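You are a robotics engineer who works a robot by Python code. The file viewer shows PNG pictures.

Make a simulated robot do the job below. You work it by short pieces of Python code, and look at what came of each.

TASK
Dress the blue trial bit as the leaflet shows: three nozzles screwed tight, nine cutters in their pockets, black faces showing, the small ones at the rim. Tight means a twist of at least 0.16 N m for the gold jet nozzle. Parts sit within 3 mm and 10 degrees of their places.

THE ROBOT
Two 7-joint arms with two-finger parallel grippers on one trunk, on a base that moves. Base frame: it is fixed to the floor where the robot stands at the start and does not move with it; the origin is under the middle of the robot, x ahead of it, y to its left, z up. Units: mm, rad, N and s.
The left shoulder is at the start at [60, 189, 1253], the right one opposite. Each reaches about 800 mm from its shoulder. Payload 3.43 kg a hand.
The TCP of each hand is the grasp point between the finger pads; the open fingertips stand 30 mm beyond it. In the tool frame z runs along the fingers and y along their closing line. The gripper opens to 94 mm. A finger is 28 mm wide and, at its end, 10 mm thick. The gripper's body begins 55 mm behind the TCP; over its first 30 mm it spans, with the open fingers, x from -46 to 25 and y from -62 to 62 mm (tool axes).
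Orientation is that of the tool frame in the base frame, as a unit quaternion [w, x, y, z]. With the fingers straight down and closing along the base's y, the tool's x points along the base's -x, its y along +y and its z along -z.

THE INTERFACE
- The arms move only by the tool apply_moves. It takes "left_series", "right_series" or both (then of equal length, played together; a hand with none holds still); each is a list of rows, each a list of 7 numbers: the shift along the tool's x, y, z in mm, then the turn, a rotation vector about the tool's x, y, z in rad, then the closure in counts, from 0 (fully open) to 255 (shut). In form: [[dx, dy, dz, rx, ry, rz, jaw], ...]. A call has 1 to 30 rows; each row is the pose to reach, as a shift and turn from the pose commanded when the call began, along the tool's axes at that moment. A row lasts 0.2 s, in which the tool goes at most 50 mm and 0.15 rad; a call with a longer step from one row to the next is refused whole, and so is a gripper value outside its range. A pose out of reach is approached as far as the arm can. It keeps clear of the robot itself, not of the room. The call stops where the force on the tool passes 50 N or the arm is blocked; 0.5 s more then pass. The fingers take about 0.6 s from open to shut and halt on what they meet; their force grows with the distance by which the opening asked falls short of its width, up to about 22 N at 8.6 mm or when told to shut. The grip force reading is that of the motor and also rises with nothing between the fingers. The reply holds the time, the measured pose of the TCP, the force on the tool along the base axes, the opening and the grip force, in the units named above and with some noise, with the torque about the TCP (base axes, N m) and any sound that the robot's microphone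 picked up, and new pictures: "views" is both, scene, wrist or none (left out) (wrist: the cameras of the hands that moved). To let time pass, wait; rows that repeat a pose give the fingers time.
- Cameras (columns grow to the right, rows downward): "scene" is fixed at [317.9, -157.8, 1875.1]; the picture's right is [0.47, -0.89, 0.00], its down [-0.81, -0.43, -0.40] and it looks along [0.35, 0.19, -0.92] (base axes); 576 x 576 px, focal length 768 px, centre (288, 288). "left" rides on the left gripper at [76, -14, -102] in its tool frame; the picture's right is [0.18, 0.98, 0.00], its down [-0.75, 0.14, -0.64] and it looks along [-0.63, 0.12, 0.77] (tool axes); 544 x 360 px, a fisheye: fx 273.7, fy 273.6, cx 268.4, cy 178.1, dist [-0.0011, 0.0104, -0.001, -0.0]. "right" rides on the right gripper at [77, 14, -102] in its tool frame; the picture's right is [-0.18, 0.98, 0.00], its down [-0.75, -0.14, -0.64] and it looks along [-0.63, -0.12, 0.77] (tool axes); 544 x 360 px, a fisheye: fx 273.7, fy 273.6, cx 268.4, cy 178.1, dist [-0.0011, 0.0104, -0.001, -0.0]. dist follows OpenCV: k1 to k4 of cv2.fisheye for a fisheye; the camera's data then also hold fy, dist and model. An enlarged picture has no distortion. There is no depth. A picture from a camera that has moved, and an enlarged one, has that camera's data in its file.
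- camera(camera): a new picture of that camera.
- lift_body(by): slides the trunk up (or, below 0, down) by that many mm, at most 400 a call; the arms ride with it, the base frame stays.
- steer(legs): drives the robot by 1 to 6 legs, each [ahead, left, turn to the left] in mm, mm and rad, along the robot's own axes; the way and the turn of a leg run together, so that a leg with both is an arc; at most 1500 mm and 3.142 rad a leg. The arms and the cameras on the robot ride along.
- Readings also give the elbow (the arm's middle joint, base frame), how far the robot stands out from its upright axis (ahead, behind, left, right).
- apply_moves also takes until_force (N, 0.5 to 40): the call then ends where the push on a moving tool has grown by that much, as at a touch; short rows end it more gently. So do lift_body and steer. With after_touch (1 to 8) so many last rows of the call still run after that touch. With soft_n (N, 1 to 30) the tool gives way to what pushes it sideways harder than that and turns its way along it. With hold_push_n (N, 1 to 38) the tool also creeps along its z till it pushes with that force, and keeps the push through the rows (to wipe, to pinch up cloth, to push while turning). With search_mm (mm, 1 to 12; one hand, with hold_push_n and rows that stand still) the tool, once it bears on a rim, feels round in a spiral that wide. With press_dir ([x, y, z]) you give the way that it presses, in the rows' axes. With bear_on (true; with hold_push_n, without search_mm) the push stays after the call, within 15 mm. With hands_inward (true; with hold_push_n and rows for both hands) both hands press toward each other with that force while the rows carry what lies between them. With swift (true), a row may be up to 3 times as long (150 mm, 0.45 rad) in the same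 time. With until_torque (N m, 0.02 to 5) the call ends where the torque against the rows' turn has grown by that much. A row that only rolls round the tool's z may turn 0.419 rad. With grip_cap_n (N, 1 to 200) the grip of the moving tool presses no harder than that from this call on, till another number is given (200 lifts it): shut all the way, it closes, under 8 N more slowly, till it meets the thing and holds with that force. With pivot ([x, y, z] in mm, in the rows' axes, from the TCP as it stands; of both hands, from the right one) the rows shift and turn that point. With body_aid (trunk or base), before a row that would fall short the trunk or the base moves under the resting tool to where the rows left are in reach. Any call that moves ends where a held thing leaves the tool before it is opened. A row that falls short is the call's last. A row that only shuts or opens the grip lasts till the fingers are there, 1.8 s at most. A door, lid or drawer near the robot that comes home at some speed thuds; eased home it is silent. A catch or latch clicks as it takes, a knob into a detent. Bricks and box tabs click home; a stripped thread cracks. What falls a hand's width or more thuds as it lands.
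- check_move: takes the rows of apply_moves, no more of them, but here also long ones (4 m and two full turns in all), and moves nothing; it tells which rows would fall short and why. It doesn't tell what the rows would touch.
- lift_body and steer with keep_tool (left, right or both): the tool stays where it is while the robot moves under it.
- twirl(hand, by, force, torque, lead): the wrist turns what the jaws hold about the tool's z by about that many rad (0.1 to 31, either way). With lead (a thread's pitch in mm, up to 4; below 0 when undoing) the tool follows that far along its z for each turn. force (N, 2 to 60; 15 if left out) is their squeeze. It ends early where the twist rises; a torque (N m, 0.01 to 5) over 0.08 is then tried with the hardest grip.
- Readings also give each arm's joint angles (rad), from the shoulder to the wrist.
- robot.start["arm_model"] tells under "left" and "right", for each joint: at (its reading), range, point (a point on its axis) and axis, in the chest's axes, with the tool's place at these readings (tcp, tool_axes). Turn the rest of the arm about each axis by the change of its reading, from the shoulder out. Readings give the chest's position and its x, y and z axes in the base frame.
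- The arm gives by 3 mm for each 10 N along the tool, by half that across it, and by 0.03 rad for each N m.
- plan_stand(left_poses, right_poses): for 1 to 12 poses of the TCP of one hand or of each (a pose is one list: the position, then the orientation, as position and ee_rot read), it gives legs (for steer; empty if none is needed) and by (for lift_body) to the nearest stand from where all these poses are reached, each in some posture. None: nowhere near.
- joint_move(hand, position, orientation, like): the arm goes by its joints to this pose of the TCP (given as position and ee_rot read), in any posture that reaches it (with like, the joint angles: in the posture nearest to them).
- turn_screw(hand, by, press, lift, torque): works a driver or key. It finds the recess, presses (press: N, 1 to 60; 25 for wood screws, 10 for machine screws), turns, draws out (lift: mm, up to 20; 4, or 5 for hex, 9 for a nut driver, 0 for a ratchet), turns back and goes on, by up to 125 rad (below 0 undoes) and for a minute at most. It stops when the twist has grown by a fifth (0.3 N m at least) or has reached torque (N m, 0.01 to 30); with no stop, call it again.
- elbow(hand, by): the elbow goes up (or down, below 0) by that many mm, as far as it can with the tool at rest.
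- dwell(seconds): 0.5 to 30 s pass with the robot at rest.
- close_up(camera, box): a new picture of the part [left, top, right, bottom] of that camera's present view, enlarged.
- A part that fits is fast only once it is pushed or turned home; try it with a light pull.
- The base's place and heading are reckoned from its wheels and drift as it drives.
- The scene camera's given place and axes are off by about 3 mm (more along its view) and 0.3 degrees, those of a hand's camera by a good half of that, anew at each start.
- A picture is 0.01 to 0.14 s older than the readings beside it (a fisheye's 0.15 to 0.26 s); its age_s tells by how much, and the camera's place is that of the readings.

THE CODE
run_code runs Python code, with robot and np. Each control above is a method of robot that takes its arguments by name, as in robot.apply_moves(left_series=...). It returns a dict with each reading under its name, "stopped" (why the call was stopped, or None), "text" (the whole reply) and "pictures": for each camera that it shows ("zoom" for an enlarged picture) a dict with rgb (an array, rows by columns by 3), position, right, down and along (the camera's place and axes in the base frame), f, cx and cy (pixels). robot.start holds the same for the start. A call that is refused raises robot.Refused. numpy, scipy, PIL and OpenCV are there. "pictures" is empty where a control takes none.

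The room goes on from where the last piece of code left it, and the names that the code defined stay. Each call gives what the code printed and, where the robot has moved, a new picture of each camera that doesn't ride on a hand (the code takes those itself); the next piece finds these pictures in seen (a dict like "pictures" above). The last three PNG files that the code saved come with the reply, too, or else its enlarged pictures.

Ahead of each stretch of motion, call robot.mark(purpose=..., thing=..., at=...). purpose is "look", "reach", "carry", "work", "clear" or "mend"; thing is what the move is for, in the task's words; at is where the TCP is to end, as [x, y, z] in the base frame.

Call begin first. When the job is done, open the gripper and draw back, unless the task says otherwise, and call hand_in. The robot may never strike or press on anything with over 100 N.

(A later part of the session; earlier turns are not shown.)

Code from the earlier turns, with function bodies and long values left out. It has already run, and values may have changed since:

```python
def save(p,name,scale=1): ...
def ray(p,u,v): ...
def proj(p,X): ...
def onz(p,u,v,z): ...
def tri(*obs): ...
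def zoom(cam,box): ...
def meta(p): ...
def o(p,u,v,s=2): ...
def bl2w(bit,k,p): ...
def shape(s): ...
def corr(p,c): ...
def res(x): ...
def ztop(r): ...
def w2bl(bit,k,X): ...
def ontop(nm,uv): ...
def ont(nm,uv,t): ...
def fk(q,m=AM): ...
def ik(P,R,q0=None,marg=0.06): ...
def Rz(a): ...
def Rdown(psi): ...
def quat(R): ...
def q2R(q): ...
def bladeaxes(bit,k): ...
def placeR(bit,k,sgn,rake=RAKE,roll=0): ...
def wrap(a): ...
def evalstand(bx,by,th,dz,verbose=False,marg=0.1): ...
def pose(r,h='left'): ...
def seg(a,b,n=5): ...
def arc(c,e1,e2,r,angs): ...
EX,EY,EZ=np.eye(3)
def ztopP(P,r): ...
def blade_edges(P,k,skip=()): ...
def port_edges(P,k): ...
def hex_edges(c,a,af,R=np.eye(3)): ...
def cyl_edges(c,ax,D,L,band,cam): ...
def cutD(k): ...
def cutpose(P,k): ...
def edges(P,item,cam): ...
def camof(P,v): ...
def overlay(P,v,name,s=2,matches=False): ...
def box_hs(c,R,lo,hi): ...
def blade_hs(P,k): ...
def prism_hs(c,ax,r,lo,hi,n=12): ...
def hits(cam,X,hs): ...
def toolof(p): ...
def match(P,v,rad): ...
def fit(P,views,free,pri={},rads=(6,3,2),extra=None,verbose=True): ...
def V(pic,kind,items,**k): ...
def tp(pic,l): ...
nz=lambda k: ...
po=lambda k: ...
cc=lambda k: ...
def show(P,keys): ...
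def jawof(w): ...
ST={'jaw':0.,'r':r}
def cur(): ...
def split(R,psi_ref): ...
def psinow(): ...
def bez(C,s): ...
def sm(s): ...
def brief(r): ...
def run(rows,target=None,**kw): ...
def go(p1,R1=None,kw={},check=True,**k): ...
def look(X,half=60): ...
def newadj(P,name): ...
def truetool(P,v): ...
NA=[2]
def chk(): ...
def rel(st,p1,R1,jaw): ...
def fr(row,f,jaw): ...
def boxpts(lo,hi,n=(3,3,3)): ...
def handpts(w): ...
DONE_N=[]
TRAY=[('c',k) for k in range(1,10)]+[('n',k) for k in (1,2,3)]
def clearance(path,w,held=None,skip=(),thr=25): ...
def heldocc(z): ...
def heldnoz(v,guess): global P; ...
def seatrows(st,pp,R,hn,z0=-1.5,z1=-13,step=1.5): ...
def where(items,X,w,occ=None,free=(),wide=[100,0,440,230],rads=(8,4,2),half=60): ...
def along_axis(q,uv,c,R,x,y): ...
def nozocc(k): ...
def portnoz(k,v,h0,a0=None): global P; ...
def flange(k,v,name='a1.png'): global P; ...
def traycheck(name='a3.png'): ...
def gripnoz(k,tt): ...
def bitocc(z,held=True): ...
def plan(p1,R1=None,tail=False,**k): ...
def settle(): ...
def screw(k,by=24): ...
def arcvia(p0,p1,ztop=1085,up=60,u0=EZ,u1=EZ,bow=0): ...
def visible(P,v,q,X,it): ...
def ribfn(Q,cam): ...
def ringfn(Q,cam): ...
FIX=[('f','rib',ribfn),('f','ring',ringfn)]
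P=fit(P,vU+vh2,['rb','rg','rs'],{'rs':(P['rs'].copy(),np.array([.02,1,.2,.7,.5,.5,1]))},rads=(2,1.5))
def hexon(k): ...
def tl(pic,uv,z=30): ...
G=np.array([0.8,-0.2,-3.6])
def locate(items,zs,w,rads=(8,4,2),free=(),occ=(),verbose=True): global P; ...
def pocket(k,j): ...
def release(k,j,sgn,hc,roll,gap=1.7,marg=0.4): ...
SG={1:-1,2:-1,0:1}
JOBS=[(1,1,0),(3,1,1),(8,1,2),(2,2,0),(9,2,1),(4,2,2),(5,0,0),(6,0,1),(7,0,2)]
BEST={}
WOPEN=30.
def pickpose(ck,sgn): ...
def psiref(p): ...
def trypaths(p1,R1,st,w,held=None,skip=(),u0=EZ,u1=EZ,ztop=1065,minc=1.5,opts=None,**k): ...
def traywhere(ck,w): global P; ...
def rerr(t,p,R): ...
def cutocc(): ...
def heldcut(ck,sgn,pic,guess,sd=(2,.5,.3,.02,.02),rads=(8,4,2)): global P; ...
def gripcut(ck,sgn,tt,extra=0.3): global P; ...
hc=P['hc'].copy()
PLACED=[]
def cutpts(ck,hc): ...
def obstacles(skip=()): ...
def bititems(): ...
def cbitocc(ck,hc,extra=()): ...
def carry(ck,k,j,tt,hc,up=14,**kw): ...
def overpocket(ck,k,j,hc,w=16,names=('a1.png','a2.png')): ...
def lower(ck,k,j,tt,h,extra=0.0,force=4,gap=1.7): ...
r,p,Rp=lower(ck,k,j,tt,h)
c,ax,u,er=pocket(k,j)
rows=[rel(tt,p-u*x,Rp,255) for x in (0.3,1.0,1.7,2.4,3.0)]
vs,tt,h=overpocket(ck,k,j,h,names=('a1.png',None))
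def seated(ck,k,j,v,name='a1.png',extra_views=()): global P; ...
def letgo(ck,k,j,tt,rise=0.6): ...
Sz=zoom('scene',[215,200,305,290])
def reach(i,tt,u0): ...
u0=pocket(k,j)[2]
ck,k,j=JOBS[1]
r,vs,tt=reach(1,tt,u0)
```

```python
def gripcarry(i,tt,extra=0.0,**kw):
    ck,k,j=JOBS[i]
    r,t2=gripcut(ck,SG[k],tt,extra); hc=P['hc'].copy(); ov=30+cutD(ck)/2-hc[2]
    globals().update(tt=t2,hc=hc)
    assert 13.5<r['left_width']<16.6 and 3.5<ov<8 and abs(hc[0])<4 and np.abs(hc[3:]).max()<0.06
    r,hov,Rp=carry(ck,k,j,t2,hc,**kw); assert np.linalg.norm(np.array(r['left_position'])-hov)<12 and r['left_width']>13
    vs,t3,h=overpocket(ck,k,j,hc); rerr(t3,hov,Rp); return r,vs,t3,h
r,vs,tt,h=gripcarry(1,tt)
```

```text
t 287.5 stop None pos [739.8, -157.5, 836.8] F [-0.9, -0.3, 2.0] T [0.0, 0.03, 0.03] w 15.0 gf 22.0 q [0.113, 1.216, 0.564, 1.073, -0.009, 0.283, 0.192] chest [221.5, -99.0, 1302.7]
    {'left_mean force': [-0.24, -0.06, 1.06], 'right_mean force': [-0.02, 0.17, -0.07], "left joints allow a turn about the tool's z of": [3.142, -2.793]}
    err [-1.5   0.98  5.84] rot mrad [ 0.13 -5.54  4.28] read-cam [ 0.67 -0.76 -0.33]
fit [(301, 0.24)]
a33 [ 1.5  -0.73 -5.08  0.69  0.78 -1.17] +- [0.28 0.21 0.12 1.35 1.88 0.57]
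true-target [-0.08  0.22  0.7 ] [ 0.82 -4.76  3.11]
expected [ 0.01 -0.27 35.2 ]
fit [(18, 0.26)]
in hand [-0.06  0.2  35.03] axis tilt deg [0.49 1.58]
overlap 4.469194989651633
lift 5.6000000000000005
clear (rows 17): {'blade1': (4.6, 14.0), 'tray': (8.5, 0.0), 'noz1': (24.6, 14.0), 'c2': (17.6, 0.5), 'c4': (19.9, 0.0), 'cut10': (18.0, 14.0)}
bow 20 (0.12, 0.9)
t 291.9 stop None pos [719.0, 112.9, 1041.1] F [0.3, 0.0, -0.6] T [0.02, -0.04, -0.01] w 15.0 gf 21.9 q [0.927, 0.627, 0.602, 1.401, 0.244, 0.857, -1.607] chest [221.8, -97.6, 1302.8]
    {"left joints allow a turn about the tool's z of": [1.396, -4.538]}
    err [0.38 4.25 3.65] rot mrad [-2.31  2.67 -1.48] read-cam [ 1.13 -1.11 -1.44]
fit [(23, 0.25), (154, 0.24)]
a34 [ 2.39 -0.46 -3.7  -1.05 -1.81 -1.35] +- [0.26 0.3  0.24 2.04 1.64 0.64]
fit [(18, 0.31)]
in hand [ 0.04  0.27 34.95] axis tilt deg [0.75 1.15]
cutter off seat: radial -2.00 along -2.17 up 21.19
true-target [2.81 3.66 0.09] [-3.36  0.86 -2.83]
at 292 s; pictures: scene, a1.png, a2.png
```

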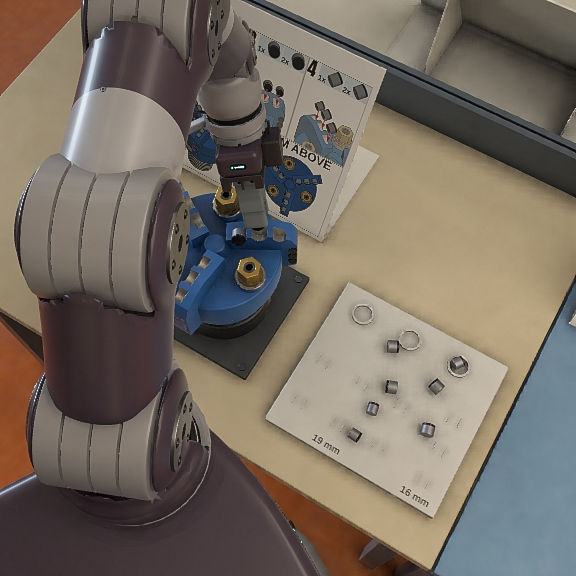

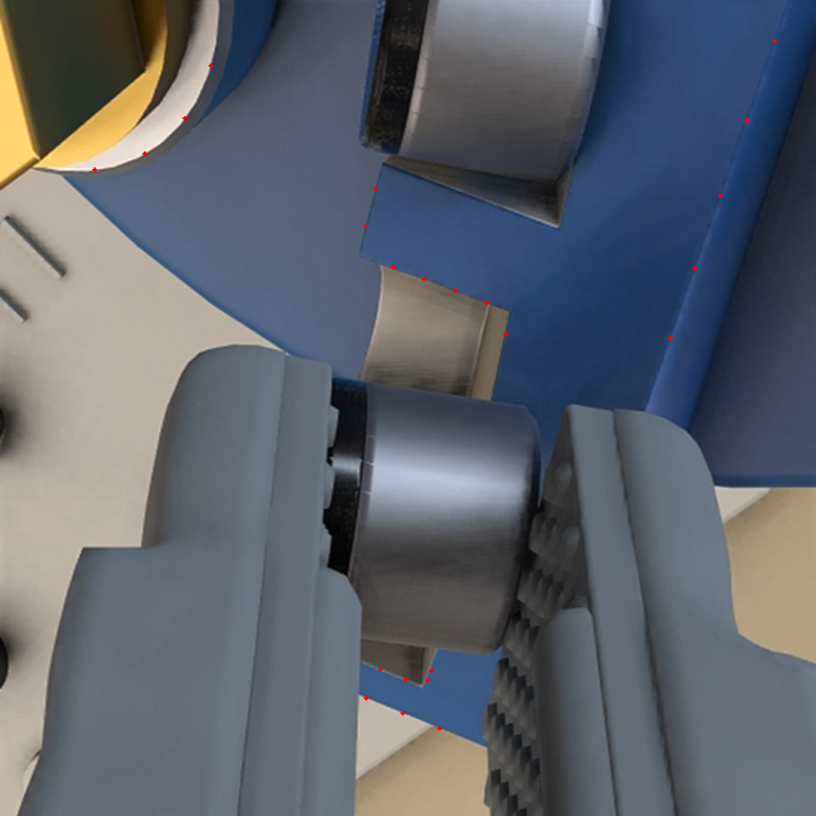

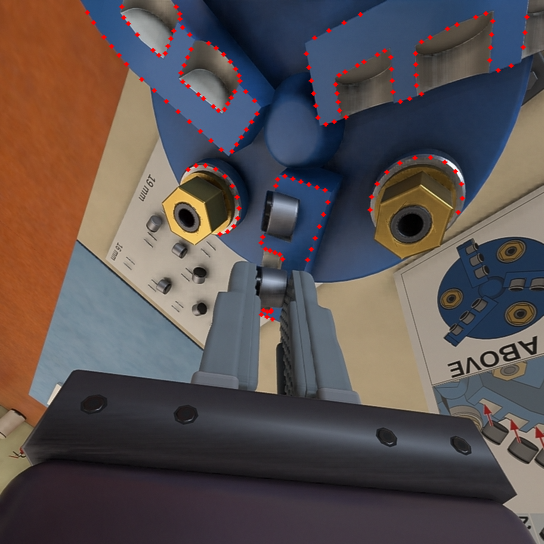

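```python
def lower(ck,k,j,tt,h,force=3,gap=1.7,lastdir=1):
    p,R,lift=release(k,j,SG[k],h[:3],BEST[(k,j)],gap=gap); c,ax,u,er=pocket(k,j); h0=(tt[0]-p)@u
    a=psiref(p); tang=np.array([-np.sin(a),np.cos(a),0]); dy=(p-tt[0])@tang
    comp=tang*(np.sign(dy)*min(0.9,abs(dy)) if dy*lastdir<0 else 0)
    hs=[x for x in (h0-2.5,(h0-2.5+6)/2) if x>6.5]+[x for x in(6,4,2.4,1.1,0.3) if x<h0-0.5]+[0]
    rows=[rel(tt,p+comp+u*x,R,255) for x in hs]
    print('lift',round(lift,1),'tangential',round(dy,1)); return run(rows,(p,R),until_force=force),p,R
def offseat(k,j,tt,h):
    c,ax,u,er=pocket(k,j); d=tt[0]+tt[1]@h[:3]-c; return np.array([d@er,d@ax,d@u])
def setin(i,tt,h,lastdir=1):
    ck,k,j=JOBS[i]
    r,p,Rp=lower(ck,k,j,tt,h,lastdir=lastdir)
    vs,t2,h=overpocket(ck,k,j,h,names=('a2.png',None)); rerr(t2,p,Rp); d=offseat(k,j,t2,h); lift=(p+Rp@h[:3]-pocket(k,j)[0])@pocket(k,j)[2]
    globals().update(tt=t2,h=h,p=p,Rp=Rp)
    if abs(d[0])<1.25 and 0.3<d[1]<2.9 and d[2]<lift+1.3 and r['left_width']>13:
        return letgo(ck,k,j,t2)
    print('NOT released'); return r,vs,t2
r,vs,tt=setin(1,tt,h)
```

```text
lift 5.6 tangential -4.2
t 293.7 stop None pos [711.3, 105.3, 1029.5] F [-0.4, 2.7, 0.3] T [0.05, 0.03, 0.0] w 15.0 gf 22.1 q [0.918, 0.632, 0.628, 1.415, 0.258, 0.812, -1.614] chest [221.5, -97.4, 1302.8]
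    {"left joints allow a turn about the tool's z of": [1.396, -4.538]}
    err [-3.26 -0.92  4.92] rot mrad [-2.47  4.5  -1.95] read-cam [ 1.34 -1.19 -1.1 ]
fit [(15, 0.15), (135, 0.23)]
a35 [ 2.88 -0.01 -2.81  0.06 -3.65 -1.5 ] +- [0.25 0.3  0.27 2.26 1.71 0.68]
fit [(18, 0.26)]
in hand [ 0.01  0.31 34.89] axis tilt deg [0.81 1.2 ]
cutter off seat: radial 0.81 along 3.06 up 7.52
true-target [-0.18 -0.97  2.19] [-2.41  0.85 -3.45]
NOT released
at 294 s; pictures: scene, a2.png
```

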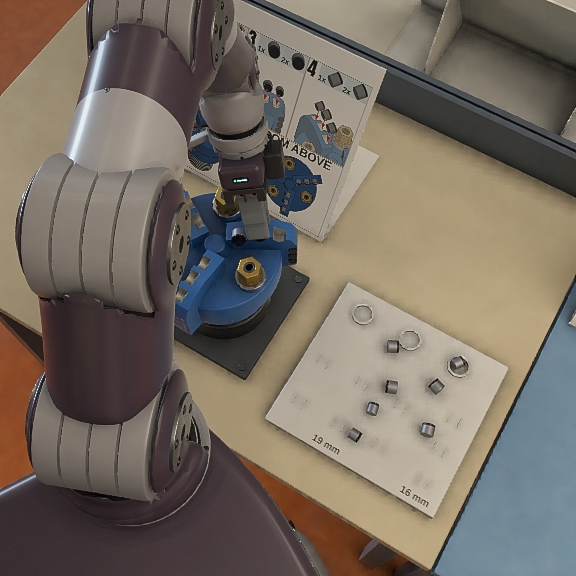

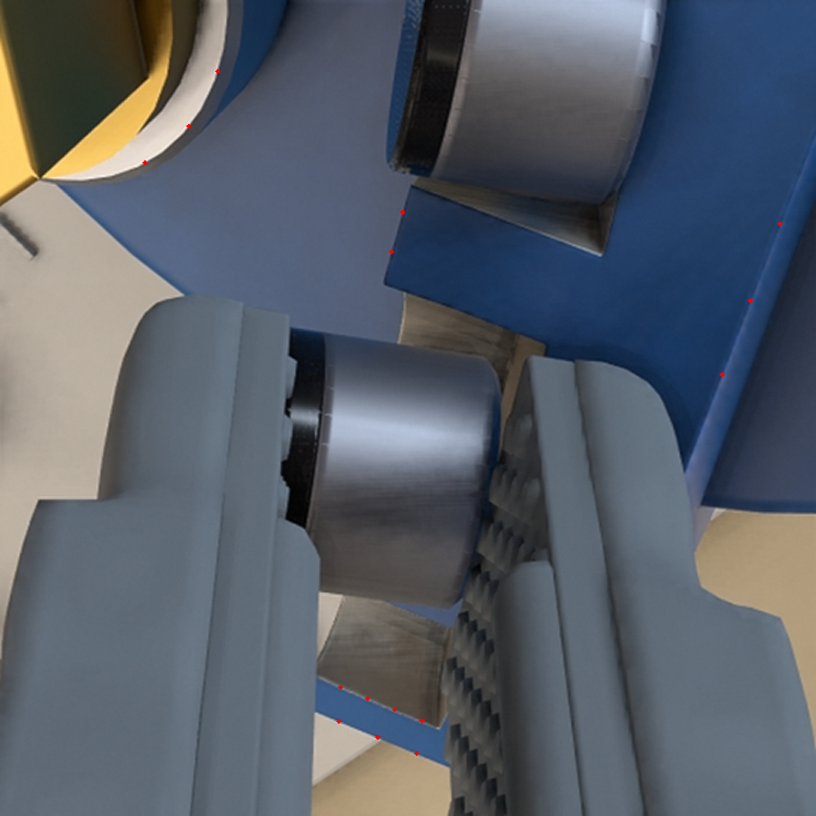

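```python
def trim(i,tt,h,p,Rp):
    ck,k,j=JOBS[i]; u=pocket(k,j)[2]; hh=max((tt[0]-p)@u,0)
    r=run([rel(tt,p+u*hh*0.6,tt[1],255),rel(tt,p+u*hh*0.15,tt[1],255),rel(tt,p,tt[1],255)],(p,Rp),until_force=4)
    vs,t2,h=overpocket(ck,k,j,h,names=('a2.png',None)); rerr(t2,p,Rp); d=offseat(k,j,t2,h); lift=(p+Rp@h[:3]-pocket(k,j)[0])@u
    globals().update(tt=t2,h=h)
    if abs(d[0])<1.25 and 0.2<d[1]<2.9 and d[2]<lift+1.6 and r['left_width']>13:
        return letgo(ck,k,j,t2)
    print('NOT released'); return r,vs,t2
r,vs,tt=trim(1,tt,h,p,Rp)
```

```text
t 294.4 stop None pos [711.0, 106.5, 1026.3] F [-1.4, 0.5, 1.5] T [0.03, 0.0, 0.01] w 15.0 gf 21.9 q [0.92, 0.637, 0.628, 1.412, 0.258, 0.812, -1.616] chest [221.3, -97.7, 1302.8]
    {"left joints allow a turn about the tool's z of": [1.396, -4.538]}
    err [-2.88 -1.2   2.19] rot mrad [-3.18  4.26 -2.44] read-cam [ 0.66  0.29 -1.57]
fit [(19, 0.27), (140, 0.22)]
a36 [ 2.1   0.62 -2.06 -0.08 -2.71 -0.96] +- [0.24 0.27 0.25 2.07 1.59 0.67]
fit [(18, 0.26)]
in hand [ 0.04  0.28 34.88] axis tilt deg [0.76 1.15]
cutter off seat: radial 0.28 along 2.66 up 5.58
true-target [-0.62 -0.61  0.21] [-3.25  1.55 -3.41]
t 296.3 stop None pos [714.0, 106.6, 1035.2] F [0.4, -0.5, 0.3] T [0.01, -0.02, -0.03] w 30.1 gf 0.0 q [0.922, 0.628, 0.618, 1.412, 0.255, 0.829, -1.614] chest [221.7, -97.6, 1302.8]
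    {"left joints allow a turn about the tool's z of": [1.396, -4.538]}
fit [(27, 0.53), (158, 0.23)]
a37 [ 2.48  1.39 -2.1  -0.03 -2.04 -0.78] +- [0.24 0.27 0.23 1.93 1.54 0.56]
seat error radial/along/up [ 0.2  -0.16  0.22] tilt deg [ 0.89 -1.55] score 20.6
at 296 s; pictures: scene, a2.png, a1.png
```

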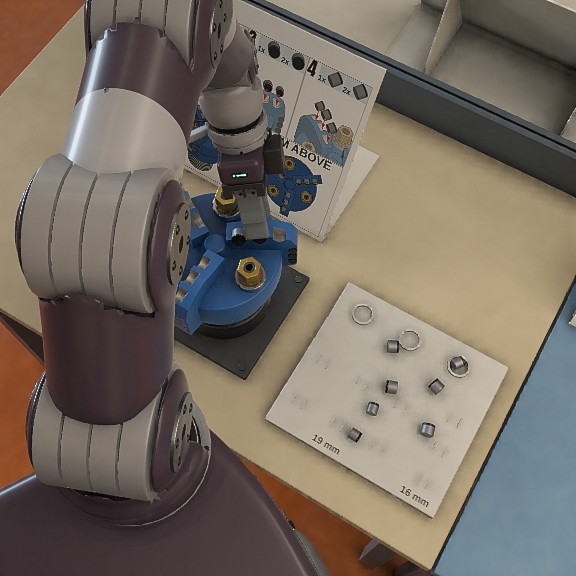

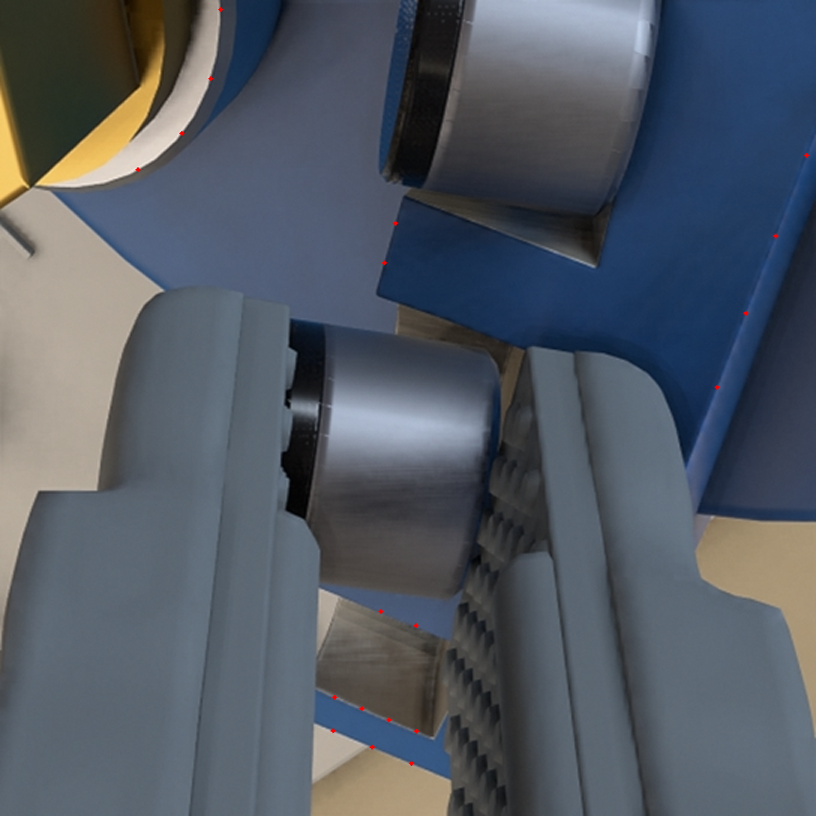

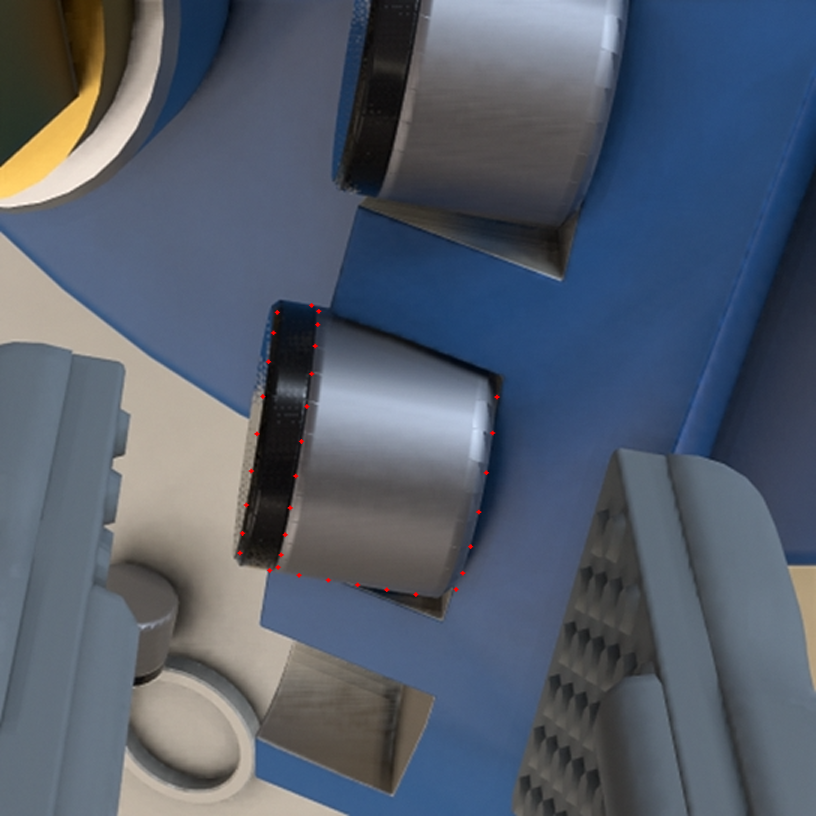

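```python
def carry(ck,k,j,tt,hc,up=14,bias=(-1.2,-3.3,0),**kw):
    p,R,lift=release(k,j,SG[k],hc[:3],BEST[(k,j)]); u=pocket(k,j)[2]; hov=p+u*up; print('lift',round(lift,1))
    rows,path=trypaths(hov+bias,R,tt,16,held=cutpts(ck,hc),u1=u,**kw)
    robot.mark(purpose='carry',thing='small cutter' if j==2 else 'large cutter',at=p.round().tolist())
    r=run(rows,path[-1]); return r,hov,R
def lower(ck,k,j,tt,h,force=3,gap=1.7,lastdir=1):
    p,R,lift=release(k,j,SG[k],h[:3],BEST[(k,j)],gap=gap); c,ax,u,er=pocket(k,j); h0=(tt[0]-p)@u
    hs=[x for x in (h0-2.5,(h0-2.5+6)/2) if x>6.5]+[x for x in(6,4,2.3,0.9,0.1) if x<h0-0.5]+[-0.2]
    rows=[rel(tt,p+u*x,R,255) for x in hs]
    print('lift',round(lift,1)); return run(rows,(p,R),until_force=force),p,R
def reach(i,tt,u0,bias=(0,2,0)):
    ck,k,j=JOBS[i]; traycheck(None)
    tgt,Rg=pickpose(ck,SG[k]); hov=tgt+[0,0,17]
    rows,path=trypaths(hov+bias,Rg,tt,WOPEN,u0=u0,jaw=jawof(WOPEN),ztop=1055)
    robot.mark(purpose='reach',thing='small cutter' if j==2 else 'large cutter',at=tgt.round().tolist())
    r=run(rows,path[-1]); assert np.linalg.norm(np.array(r['left_position'])-hov)<12
    vs,t2=traywhere(ck,WOPEN); rerr(t2,hov,Rg); overlay(P,vs[0],'a1.png',1);overlay(P,vs[2],'a2.png',1); return r,vs,t2
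r,vs,tt=reach(2,tt,pocket(1,1)[2])
```

```text
tray match {'c2': 0.83, 'c4': 0.71, 'c5': 0.98, 'c6': 0.76, 'c7': 0.85, 'c8': 0.83, 'c9': 0.93}
clear (rows 18): {'blade1': (13.4, 0.0), 'noz2': (24.5, 0.0), 'noz1': (24.9, 0.0), 'c7': (24.6, 17.0), 'c8': (12.0, 15.0), 'cut10': (23.2, 0.0), 'cut11': (15.6, 0.0)}
bow 20 (0.12, 0.9)
t 300.7 stop None pos [573.7, -121.7, 845.5] F [0.2, 0.7, -0.2] T [0.03, 0.01, -0.02] w 30.1 gf 0.1 q [-0.063, 0.637, 1.452, 1.056, 1.007, -0.003, -0.459] chest [221.0, -98.8, 1302.8]
    {"left joints allow a turn about the tool's z of": [6.283, -5.236]}
    err [-1.45 -0.27  1.45] rot mrad [ 4.57 -0.03  2.52] read-cam [ 0.71 -0.34 -1.23]
fit [(140, 0.24), (2, 0.94)]
a38 [ 0.71 -1.34 -4.31 -0.99  0.89 -4.11] +- [0.45 0.52 0.43 2.1  2.86 1.85]
fit [(38, 0.29)]
moved by [ 0.13 -0.01] -0.2
true-target [-0.8  -0.03 -2.94] [ 3.59  0.85 -1.59]
at 301 s; pictures: scene, a1.png, a2.png
```

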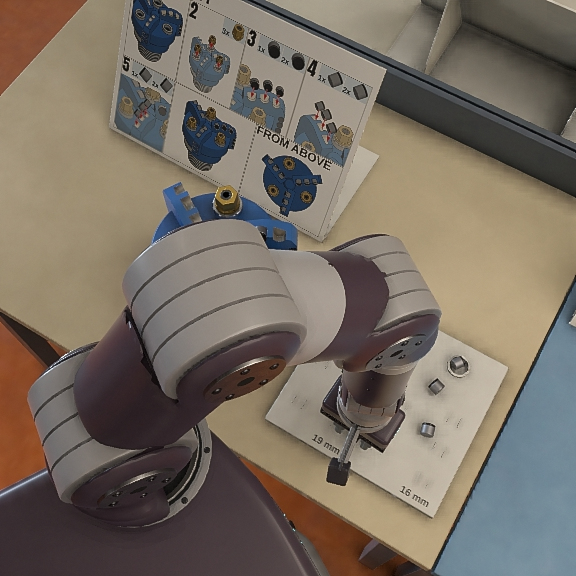

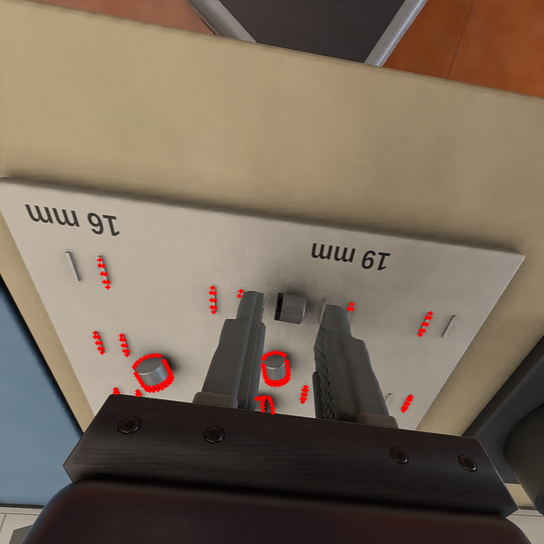

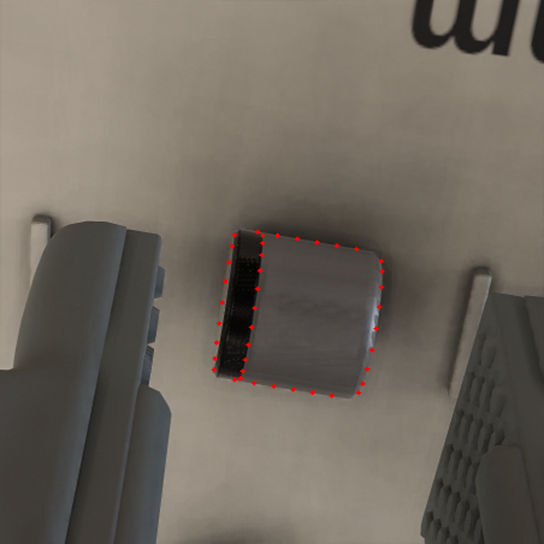

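```python
def gripcut(ck,sgn,tt,extra=0.0):
    global P
    tgt,Rg=pickpose(ck,sgn); tgt=tgt-[0,0,extra]; row=rel(tt,tgt,Rg,255)
    if abs(ST['r']['left_joint angles'][5])<0.15: row[3]=row[4]=0.
    lat=lambda f,j:[row[0],row[1],row[2]*f]+row[3:6]+[j]
    rows=[fr(row,0.35,jawof(WOPEN)),lat(0.8,jawof(WOPEN-1)),lat(1,jawof(WOPEN-4)),lat(1,jawof(21)),row]
    t=robot.check_move(left_series=rows)['text']; assert t.startswith('every'),t
    r=run(rows,(tgt,Rg))
    TRAY.remove(('c',ck)); X=cutpose(P,ck)[0]
    Za=look(X,40); Zb=zoom('left',[60,0,460,260])
    vs=locate(TRAY+FIX,[Zb],16,rads=(5,3,2),occ=cutocc()+[prism_hs(X,cutpose(P,ck)[1],10.5,-10,10)]); t2=truetool(P,vs[0]); rerr(t2,tgt,Rg)
    g0=t2[1].T@(X-t2[0]); print('expected',g0)
    v=heldcut(ck,sgn,Za,[g0[0],0,g0[2]],sd=(2,.5,.4,.02,.02)); print('overlap',30+cutD(ck)/2-P['hc'][2]); overlay(P,v,'a1.png',1.5); return r,t2
r,vs,tt,h=gripcarry(2,tt)
```

```text
t 302.6 stop None pos [574.9, -122.5, 832.5] F [-0.4, 0.1, 0.8] T [0.02, 0.03, -0.01] w 15.2 gf 22.3 q [-0.059, 0.712, 1.435, 1.004, 1.002, -0.003, -0.457] chest [220.9, -98.7, 1302.8]
    {'left_mean force': [-0.27, -0.08, 0.63], 'right_mean force': [-0.11, 0.0, -0.28], "left joints allow a turn about the tool's z of": [6.283, -5.236]}
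    err [-0.13  2.33  3.18] rot mrad [8.43 2.4  6.66] read-cam [ 0.46 -1.72  1.03]
fit [(88, 0.44)]
a39 [ 0.83 -1.1  -3.6   0.35 -0.61 -3.6 ] +- [0.54 0.58 0.47 2.39 3.24 2.37]
true-target [ 0.79  1.   -0.36] [8.78 1.77 3.06]
expected [ 0.6  -1.35 32.63]
fit [(18, 0.19)]
in hand [ 1.24  0.31 32.45] axis tilt deg [-0.08  0.6 ]
overlap 5.551173215592108
lift 8.6
clear (rows 18): {'blade1': (9.1, 15.0), 'tray': (8.3, 0.0), 'c7': (18.2, 0.0), 'cut11': (16.7, 17.0)}
bow 20 (0.12, 0.9)
t 307.3 stop None pos [731.4, 76.0, 1039.7] F [-0.1, 0.1, -1.0] T [-0.01, 0.03, -0.02] w 15.2 gf 22.2 q [0.716, 0.918, 0.079, 1.67, 0.005, 0.841, -1.251] chest [222.5, -97.7, 1301.9]
    {"left joints allow a turn about the tool's z of": [1.745, -4.189]}
    err [-3.84  0.26  3.46] rot mrad [-4.24 -2.02  1.35] read-cam [2.03 1.35 0.28]
fit [(5, 0.58), (75, 0.82)]
a40 [ 1.77  0.55 -5.96  0.7  -2.74 -8.08] +- [0.61 0.61 0.28 3.47 3.43 1.98]
fit [(18, 0.13)]
in hand [ 1.16  0.3  32.44] axis tilt deg [0.22 0.55]
cutter off seat: radial 0.73 along 4.74 up 18.75
true-target [-3.53 -2.48 -2.52] [-3.55 -4.74 -6.74]
at 307 s; pictures: scene, a1.png, a2.png
```

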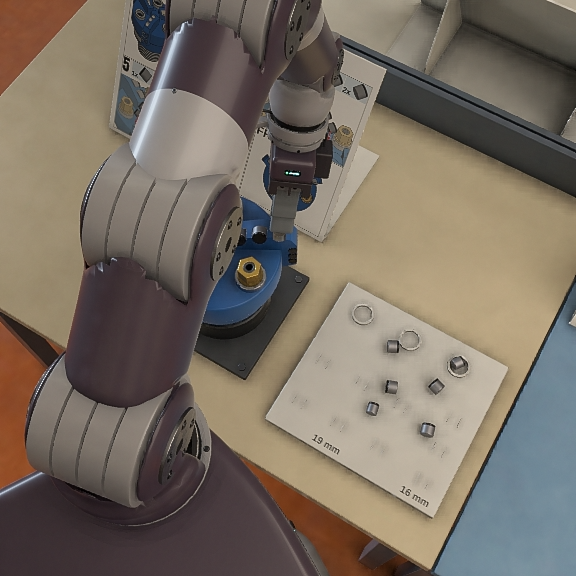

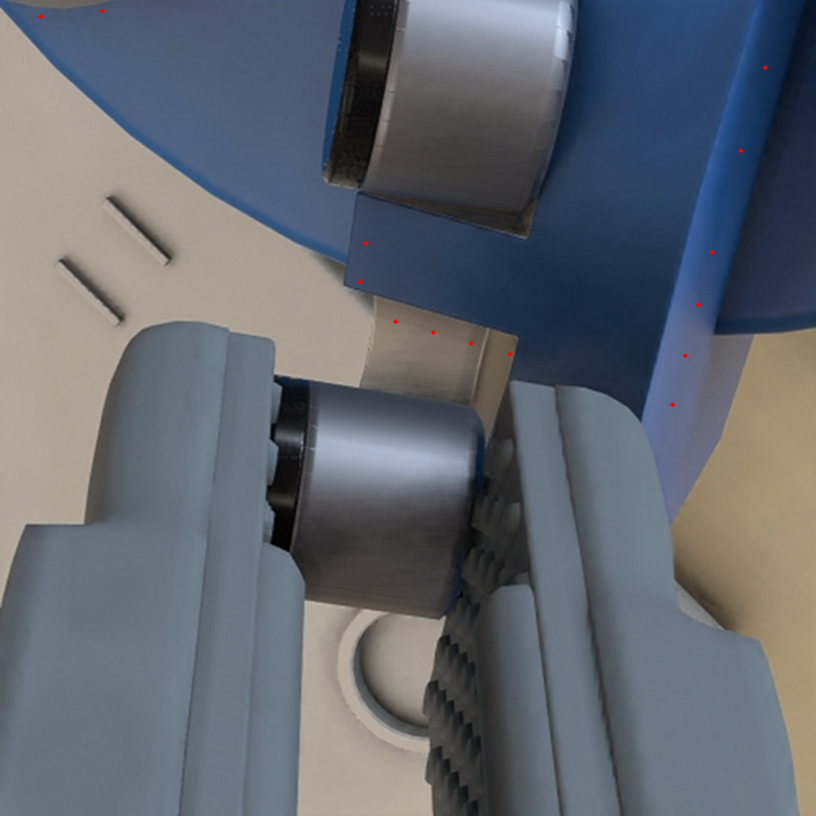

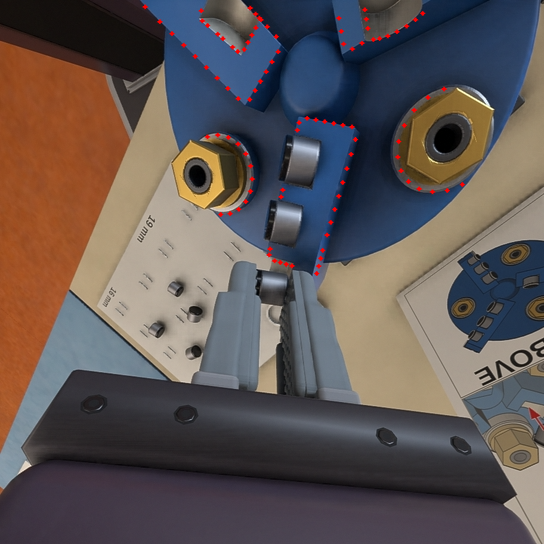

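```python
HEXYAW={2:np.radians(12.1),0:np.radians(82.6),1:np.radians(76.2)}
def bititems():
    I=[('b',k,tuple(PLACED)) for k in range(3)]+[('p',k) for k in range(3)]
    for k in DONE_N: I.append(('f','hex',(lambda k:lambda Q,cam: hex_edges(po(k)(Q)+[0,0,24.5],HEXYAW[k],26.85))(k)))
    for k,j in PLACED:
        c,ax,u,er=pocket(k,j); I.append(('f','cut',(lambda c,ax,D:lambda Q,cam: cyl_edges(c+0.1*ax,ax,D,Q['cl'][0],Q['cl'][1],cam))(c,ax,16. if j==2 else 19.)))
    return I
def bitocc(z,held=False):
    H=[]
    for k in DONE_N: H+=[prism_hs(po(k)(P),EZ,14.5,0,23.3),prism_hs(po(k)(P),EZ,17.4,0,5.5)]
    return H
def cbitocc(ck,hc,extra=()):
    def f(z):
        H=bitocc(z,False)
        for k,j in list(PLACED)+list(extra): c,ax,u,er=pocket(k,j); H.append(prism_hs(c,ax,(8 if j==2 else 9.5)*0.955,-7.5,7.5))
        if hc is not None:
            c,R=toolof(z); H.append(prism_hs(c+G+R@hc[:3],R[:,1],cutD(ck)/2+3,-11,11))
        return H
    return f
def score(Q,vs):
    s=0;n=0
    for v in vs:
        match(Q,v,2); q=camof(Q,v)
        for it,idx,u,nn in v['m']:
            X=edges(Q,it,q['position'])[0]; n+=visible(Q,v,q,X,it).sum()
            if len(idx): e=((proj(q,X[idx])-u)*nn).sum(1); s+=np.exp(-(e/0.7)**2).sum()
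    return s/max(n,1)
def locate(items,zs,w,rads=(8,4,2),free=(),occ=(),verbose=True):
    global P
    NA[0]+=1; a=newadj(P,'a%d'%NA[0]); vs=[V(z,'hand',list(items),w=w,adj=a,occ=list(occ)) for z in zs]
    wide=[min(vs,key=lambda v:v['pic']['f'])]; best=None; pri={a:(np.r_[G,0,0,0],np.array([2,2,2,.004,.004,.004]))}
    for d in ([0,0,0],[1.2,0,0],[0,0,3],[2,2,2],[2,-2,2],[-2,0,0],[0,0,6]):
        Q=dict(P); Q[a]=np.r_[G+d,0,0,0]; Q=fit(Q,wide,[a],pri,rads=(6,3,2),verbose=False); s=score(Q,wide)
        if best is None or s>best[0]: best=(s,Q[a].copy())
        if s>0.55: break
    P[a]=best[1]; P=fit(P,vs,[a],pri,rads=(3,2)); print('score',round(score(P,vs),2),end=' '); show(P,[a]); return vs
G=np.array([1.6,0.,-3.6])
ck,k,j=JOBS[2]; p,Rp,lift=release(k,j,SG[k],hc[:3],BEST[(k,j)])
vs,tt,h=overpocket(ck,k,j,hc)
```

```text
fit [(35, 0.21), (225, 0.28)]
score 0.64 a41 [ 4.21  1.82 -2.04 -0.72  0.32 -2.01] +- [0.37 0.47 0.16 2.67 2.18 0.84]
fit [(18, 0.12)]
in hand [ 1.15  0.31 32.46] axis tilt deg [0.23 0.61]
cutter off seat: radial 0.95 along 3.63 up 23.43
at 307 s; pictures: a1.png, a2.png
```

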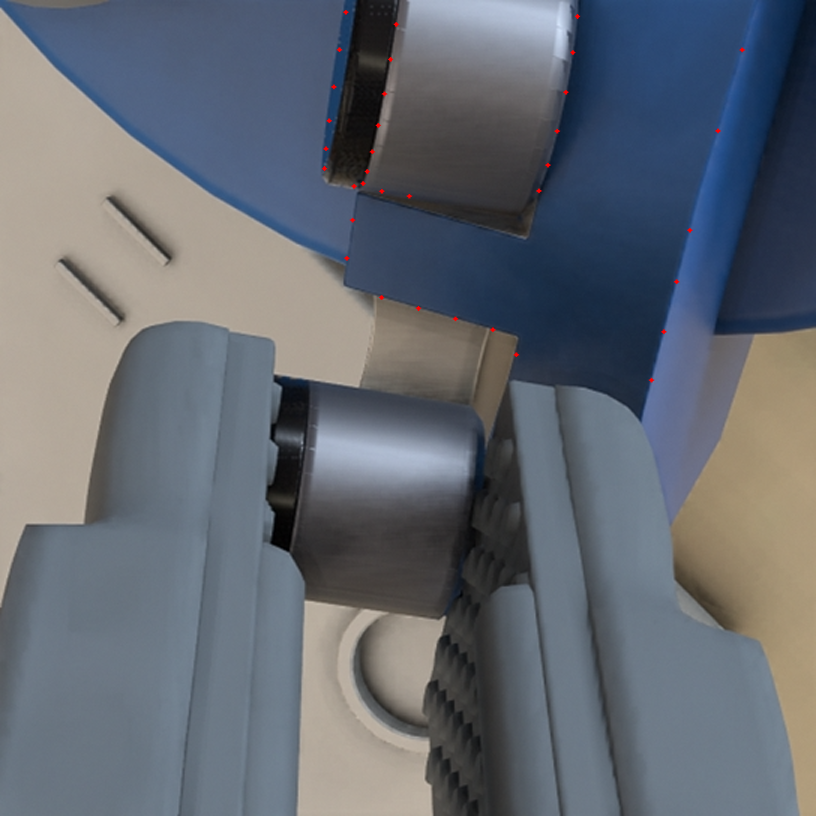

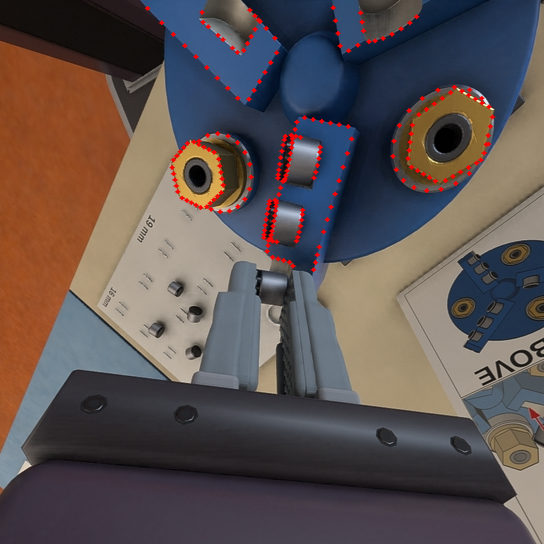

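```python
def bestroll(k,j,hc,lo=0,hi=19):
    ls={rl:release(k,j,SG[k],hc[:3],np.radians(rl))[2] for rl in range(lo,hi,2)}; print({a:round(float(b),1) for a,b in ls.items()}); return min(ls,key=lambda a:ls[a]+0.02*abs(a))
rl=bestroll(k,j,h); BEST[(k,j)]=np.radians(min(rl,12))
def lower(ck,k,j,tt,h,force=3,gap=1.9,lastdir=1):
    p,R,lift=release(k,j,SG[k],h[:3],BEST[(k,j)],gap=gap,margin=None) if False else release(k,j,SG[k],h[:3],BEST[(k,j)],gap=gap); c,ax,u,er=pocket(k,j); h0=(tt[0]-p)@u
    hs=[x for x in (h0-2.5,(h0-2.5+6)/2) if x>6.5]+[x for x in(6,4,2.3,0.9,-0.1) if x<h0-0.5]+[-0.6]
    rows=[rel(tt,p+u*x,R,255) for x in hs]; rows[0][3:6]=[0.5*v for v in rows[0][3:6]]
    t=robot.check_move(left_series=rows)['text']; assert t.startswith('every'),t
    print('lift',round(lift,1)); return run(rows,(p,R),until_force=force),p,R
r,vs,tt=setin(2,tt,h)
```

```text
{0: 9.4, 2: 8.9, 4: 8.8, 6: 8.7, 8: 8.6, 10: 8.5, 12: 8.4, 14: 8.3, 16: 8.2, 18: 8.0}
lift 8.5
t 309.6 stop stopped in row 8 (left hand): the force on the tool changed by as much as was asked; the commanded pose now lies on the row's line, as far along as the tool got pos [729.6, 72.1, 1025.0] F [-0.9, -0.2, 0.3] T [0.0, 0.04, 0.01] w 15.2 gf 21.7 q [0.668, 0.972, 0.084, 1.627, -0.086, 0.864, -1.145] chest [222.4, -97.8, 1301.9]
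    {"left joints allow a turn about the tool's z of": [1.745, -4.014], 'stopped in row 8 (left hand)': "the force on the tool changed by as much as was asked; the commanded pose now lies on the row's line, as far along as the tool got"}
    err [-2.11 -1.05  2.93] rot mrad [1.85 3.73 2.17] read-cam [ 0.66  0.24 -0.2 ]
fit [(25, 0.22), (212, 0.43)]
score 0.61 a42 [ 3.08  1.75 -3.41 -3.31  1.25 -1.56] +- [0.31 0.43 0.17 2.63 1.98 0.81]
fit [(18, 0.24)]
in hand [ 1.2   0.3  32.38] axis tilt deg [0.4  0.49]
cutter off seat: radial -0.01 along 1.22 up 8.61
true-target [ 0.74  0.32 -0.28] [-1.45  4.98  0.6 ]
t 311.3 stop None pos [732.6, 72.1, 1031.8] F [-0.3, -0.8, -0.5] T [0.0, 0.02, 0.0] w 30.0 gf 0.1 q [0.672, 0.958, 0.079, 1.628, -0.087, 0.88, -1.145] chest [222.8, -97.8, 1301.9]
    {"left joints allow a turn about the tool's z of": [1.745, -4.014]}
fit [(59, 0.42), (262, 0.34)]
score 0.59 a43 [ 3.28  0.97 -3.5  -2.06  1.85 -2.5 ] +- [0.3  0.36 0.13 2.01 1.81 0.76]
seat error radial/along/up [-0.03  0.09 -0.08] tilt deg [ 0.5  -1.31] score 19.4
at 311 s; pictures: scene, a2.png, a1.png
```

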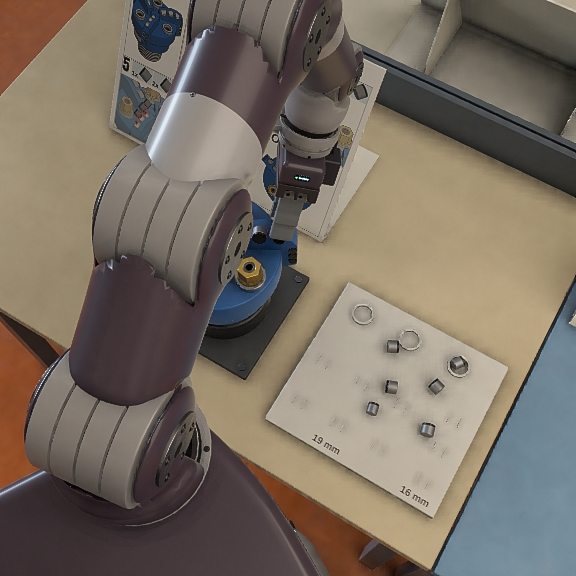

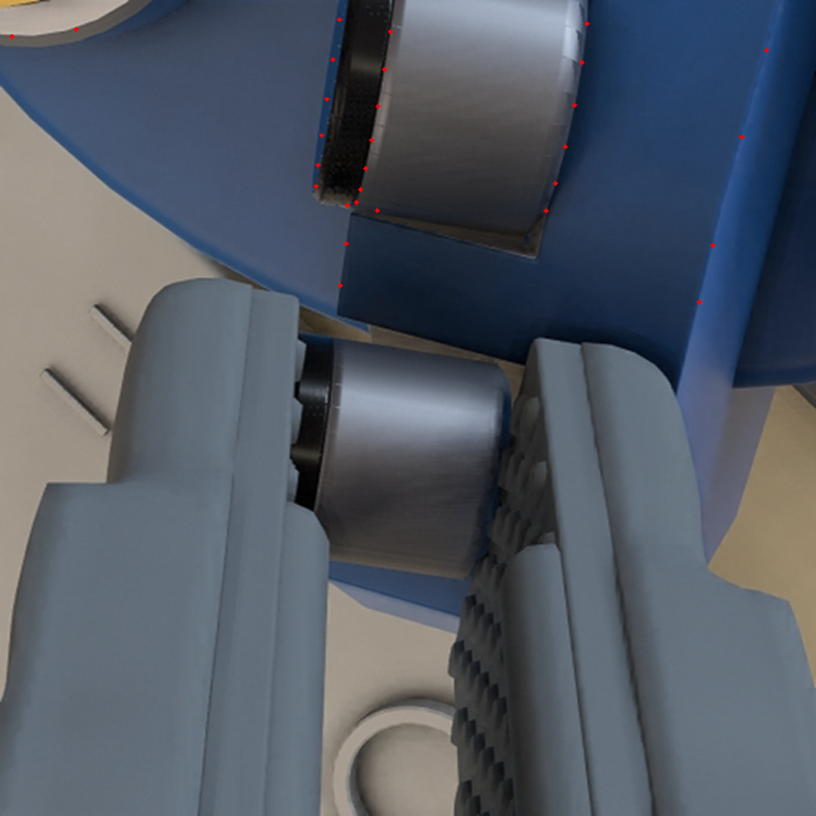

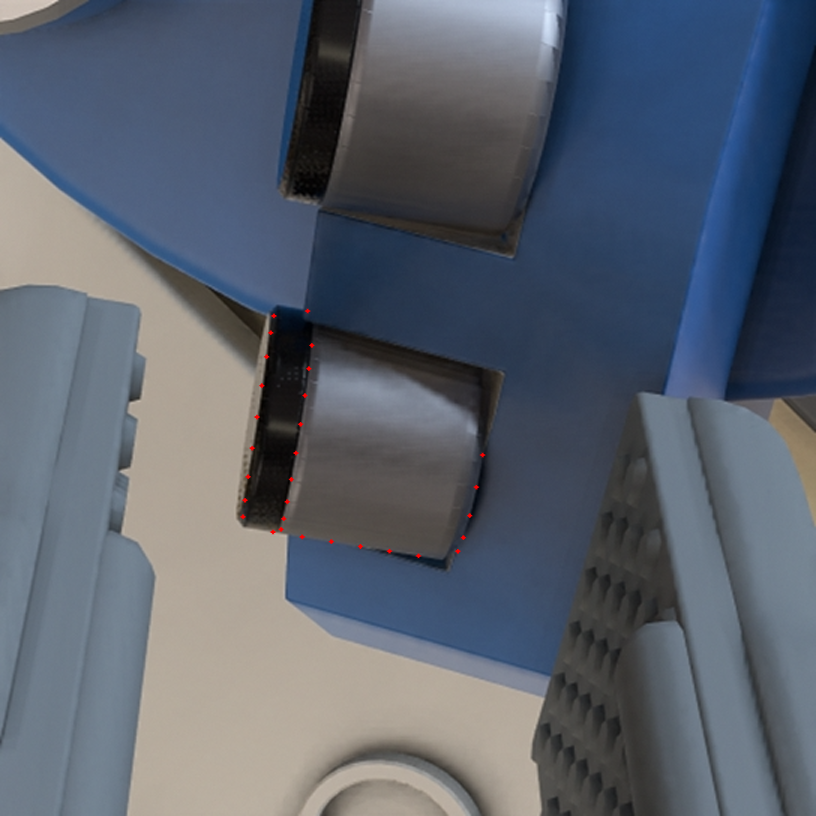

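```python
r,vs,tt=reach(3,tt,pocket(1,2)[2],bias=(0,1,0))
```

```text
tray match {'c2': 0.8, 'c4': 0.68, 'c5': 0.95, 'c6': 0.76, 'c7': 0.8, 'c9': 0.93}
20 (0.12, 0.9) left hand would fall short: row 3 (row 3: joint 6 at its end (1 is at the shoulder); short by 20.0 mm and 0.017 rad; another posture of the arm reache
clear (rows 22): {'blade1': (13.8, 0.0), 'c2': (12.0, 19.0), 'cut11': (20.5, 0.0), 'cut12': (17.9, 0.0)}
bow 20 (0.1, 0.6)
t 316.2 stop None pos [717.7, -114.4, 849.7] F [0.9, 0.4, -0.3] T [0.01, 0.02, 0.01] w 30.0 gf 0.1 q [0.187, 1.332, 0.131, 1.602, -0.086, 0.077, 0.916] chest [221.3, -97.7, 1302.0]
    {"left joints allow a turn about the tool's z of": [4.014, -2.269]}
    err [-1.52 -1.56  2.96] rot mrad [ 7.68 -1.51  4.05] read-cam [-0.28  0.08 -1.54]
fit [(246, 0.25), (5, 0.19)]
score 0.67 a44 [ 1.14 -0.52 -4.29  0.64  2.22 -2.94] +- [0.34 0.3  0.13 1.78 2.03 0.63]
fit [(39, 0.3)]
moved by [-0.09 -0.15] -0.1
true-target [-0.47 -1.19 -1.45] [8.31 0.69 1.1 ]
at 316 s; pictures: scene, a1.png, a2.png
```

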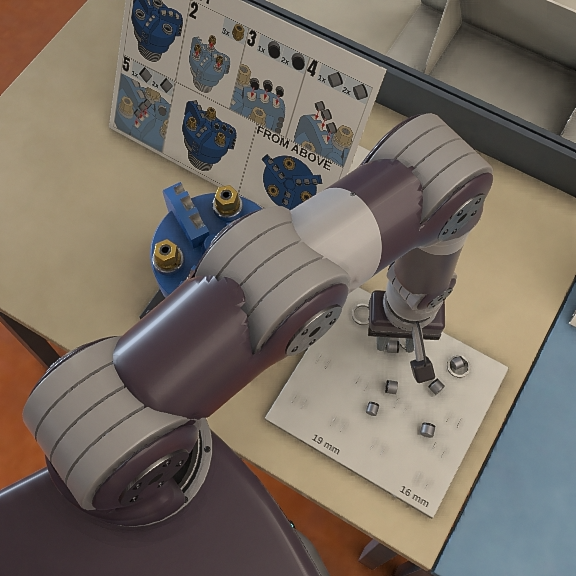

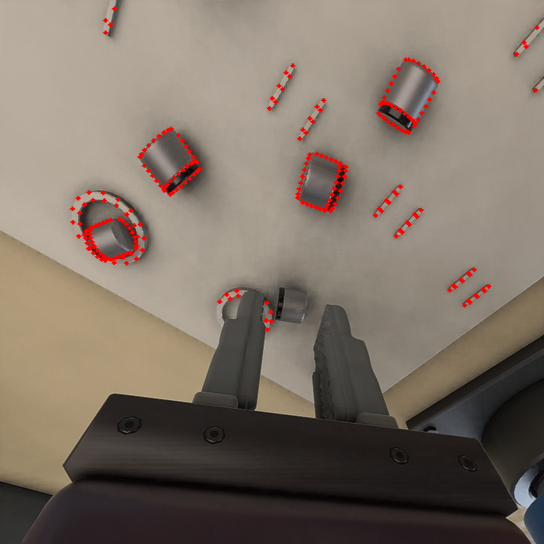

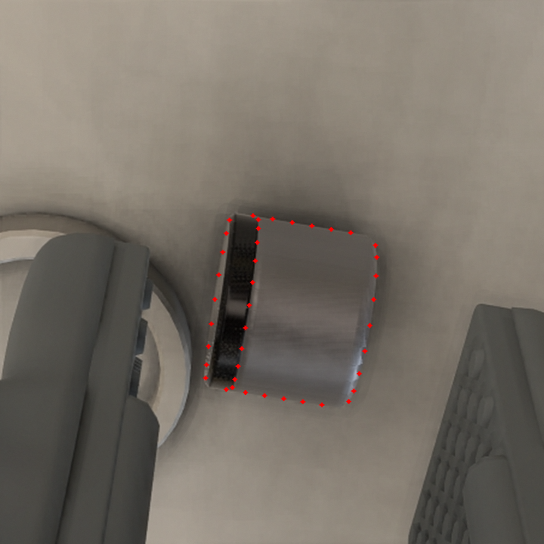

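```python
def jointpath(path):
    C=np.array(ST['r']['chest position']);Q=Rz(-0.578); q=np.array(ST['r']['left_joint angles']); out=[]
    for p_,R_ in path:
        q,e=ik(Q.T@(p_-G-C),Q.T@R_,q0=q,marg=0.01); out.append(q)
    return np.array(out)
def trypaths(p1,R1,st,w,held=None,skip=(),u0=EZ,u1=EZ,ztop=1065,minc=1.5,opts=None,**k):
    cands=[]
    for bow,rot in opts or [(b,ro) for b in (20,60,100) for ro in((0.12,0.9),(0.1,0.6),(0.4,0.92))]:
        rows,path=plan(p1,R1,via=arcvia(st[0],p1,ztop=ztop,up=50,u0=u0,u1=u1,bow=bow),start=st,tail=True,rot=rot,psi_ref=psiref(p1),**k)
        t=robot.check_move(left_series=rows)['text']
        if not t.startswith('every'): continue
        J=jointpath(path); m=np.abs(J[3:-5,5]).min(); dq=np.abs(np.diff(J,axis=0)).max()
        cands.append((min(m,0.14)-0.1*max(0,dq-0.3)-0.001*len(rows)-bow*1e-4,bow,rot,rows,path,m,dq,J))
        if m>0.14 and dq<0.3: break
    for s,bow,rot,rows,path,m,dq,J in sorted(cands,key=lambda c:-c[0]):
        cl=clearance(path,w,held,skip,thr=15)
        if min(v[0] for v in cl.values())>minc: print('bow',bow,rot,'min|q6|',round(m,2),'dq',round(dq,2),'end',J[-1]); return rows,path
    raise RuntimeError('no path')
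r,vs,tt,h=gripcarry(3,tt,bias=(0,-2,0))
```

```text
t 318.4 stop None pos [718.8, -111.8, 835.9] F [-1.3, 0.7, 3.3] T [0.07, 0.07, -0.01] w 15.3 gf 22.0 q [0.195, 1.382, 0.124, 1.56, -0.016, 0.077, 0.838] chest [221.0, -97.6, 1302.0]
    {'left_mean force': [-0.04, 0.22, 0.52], 'right_mean force': [-0.1, 0.17, -0.03], "left joints allow a turn about the tool's z of": [4.014, -2.269]}
    err [-1.24  1.02  4.11] rot mrad [2.41 1.78 5.02] read-cam [0.62 1.26 0.5 ]
fit [(253, 0.26)]
score 0.69 a45 [ 1.58  0.09 -3.57  0.91  0.31 -2.05] +- [0.33 0.3  0.12 1.93 2.15 0.7 ]
true-target [0.41 1.07 0.56] [3.32 2.08 2.96]
expected [ 0.81 -0.93 35.06]
fit [(18, 0.14)]
in hand [ 0.97  0.3  35.14] axis tilt deg [0.12 0.76]
overlap 4.357364684363091
lift 5.1
clear (rows 18): {'blade2': (4.6, 17.0), 'tray': (8.2, 0.0)}
bow 20 (0.4, 0.92) min|q6| 0.05 dq 0.32 end [ 1.18  0.71  0.18  2.35 -0.44 -0.51  0.88]
t 322.2 stop None pos [667.4, 180.5, 1035.7] F [-0.1, -0.2, -0.8] T [0.0, -0.03, 0.01] w 15.3 gf 21.2 q [1.201, 0.417, 0.658, 2.065, -0.564, -0.429, 0.988] chest [222.7, -97.0, 1300.9]
    {"left joints allow a turn about the tool's z of": [5.236, -2.094]}
    err [-3.59  4.44  4.23] rot mrad [ 0.31 -6.23 -2.32] read-cam [ 1.2  -3.78 -0.33]
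fit [(29, 0.45), (293, 0.27)]
score 0.64 a46 [ 3.36 -2.09 -3.24  1.24  4.23 -2.37] +- [0.21 0.18 0.19 1.1  1.53 0.62]
fit [(19, 0.14)]
in hand [ 0.91  0.3  35.14] axis tilt deg [0.31 0.59]
cutter off seat: radial 0.12 along 1.60 up 20.05
true-target [-0.39  0.29  0.81] [ 1.54 -2.   -4.69]
at 322 s; pictures: scene, a1.png, a2.png
```

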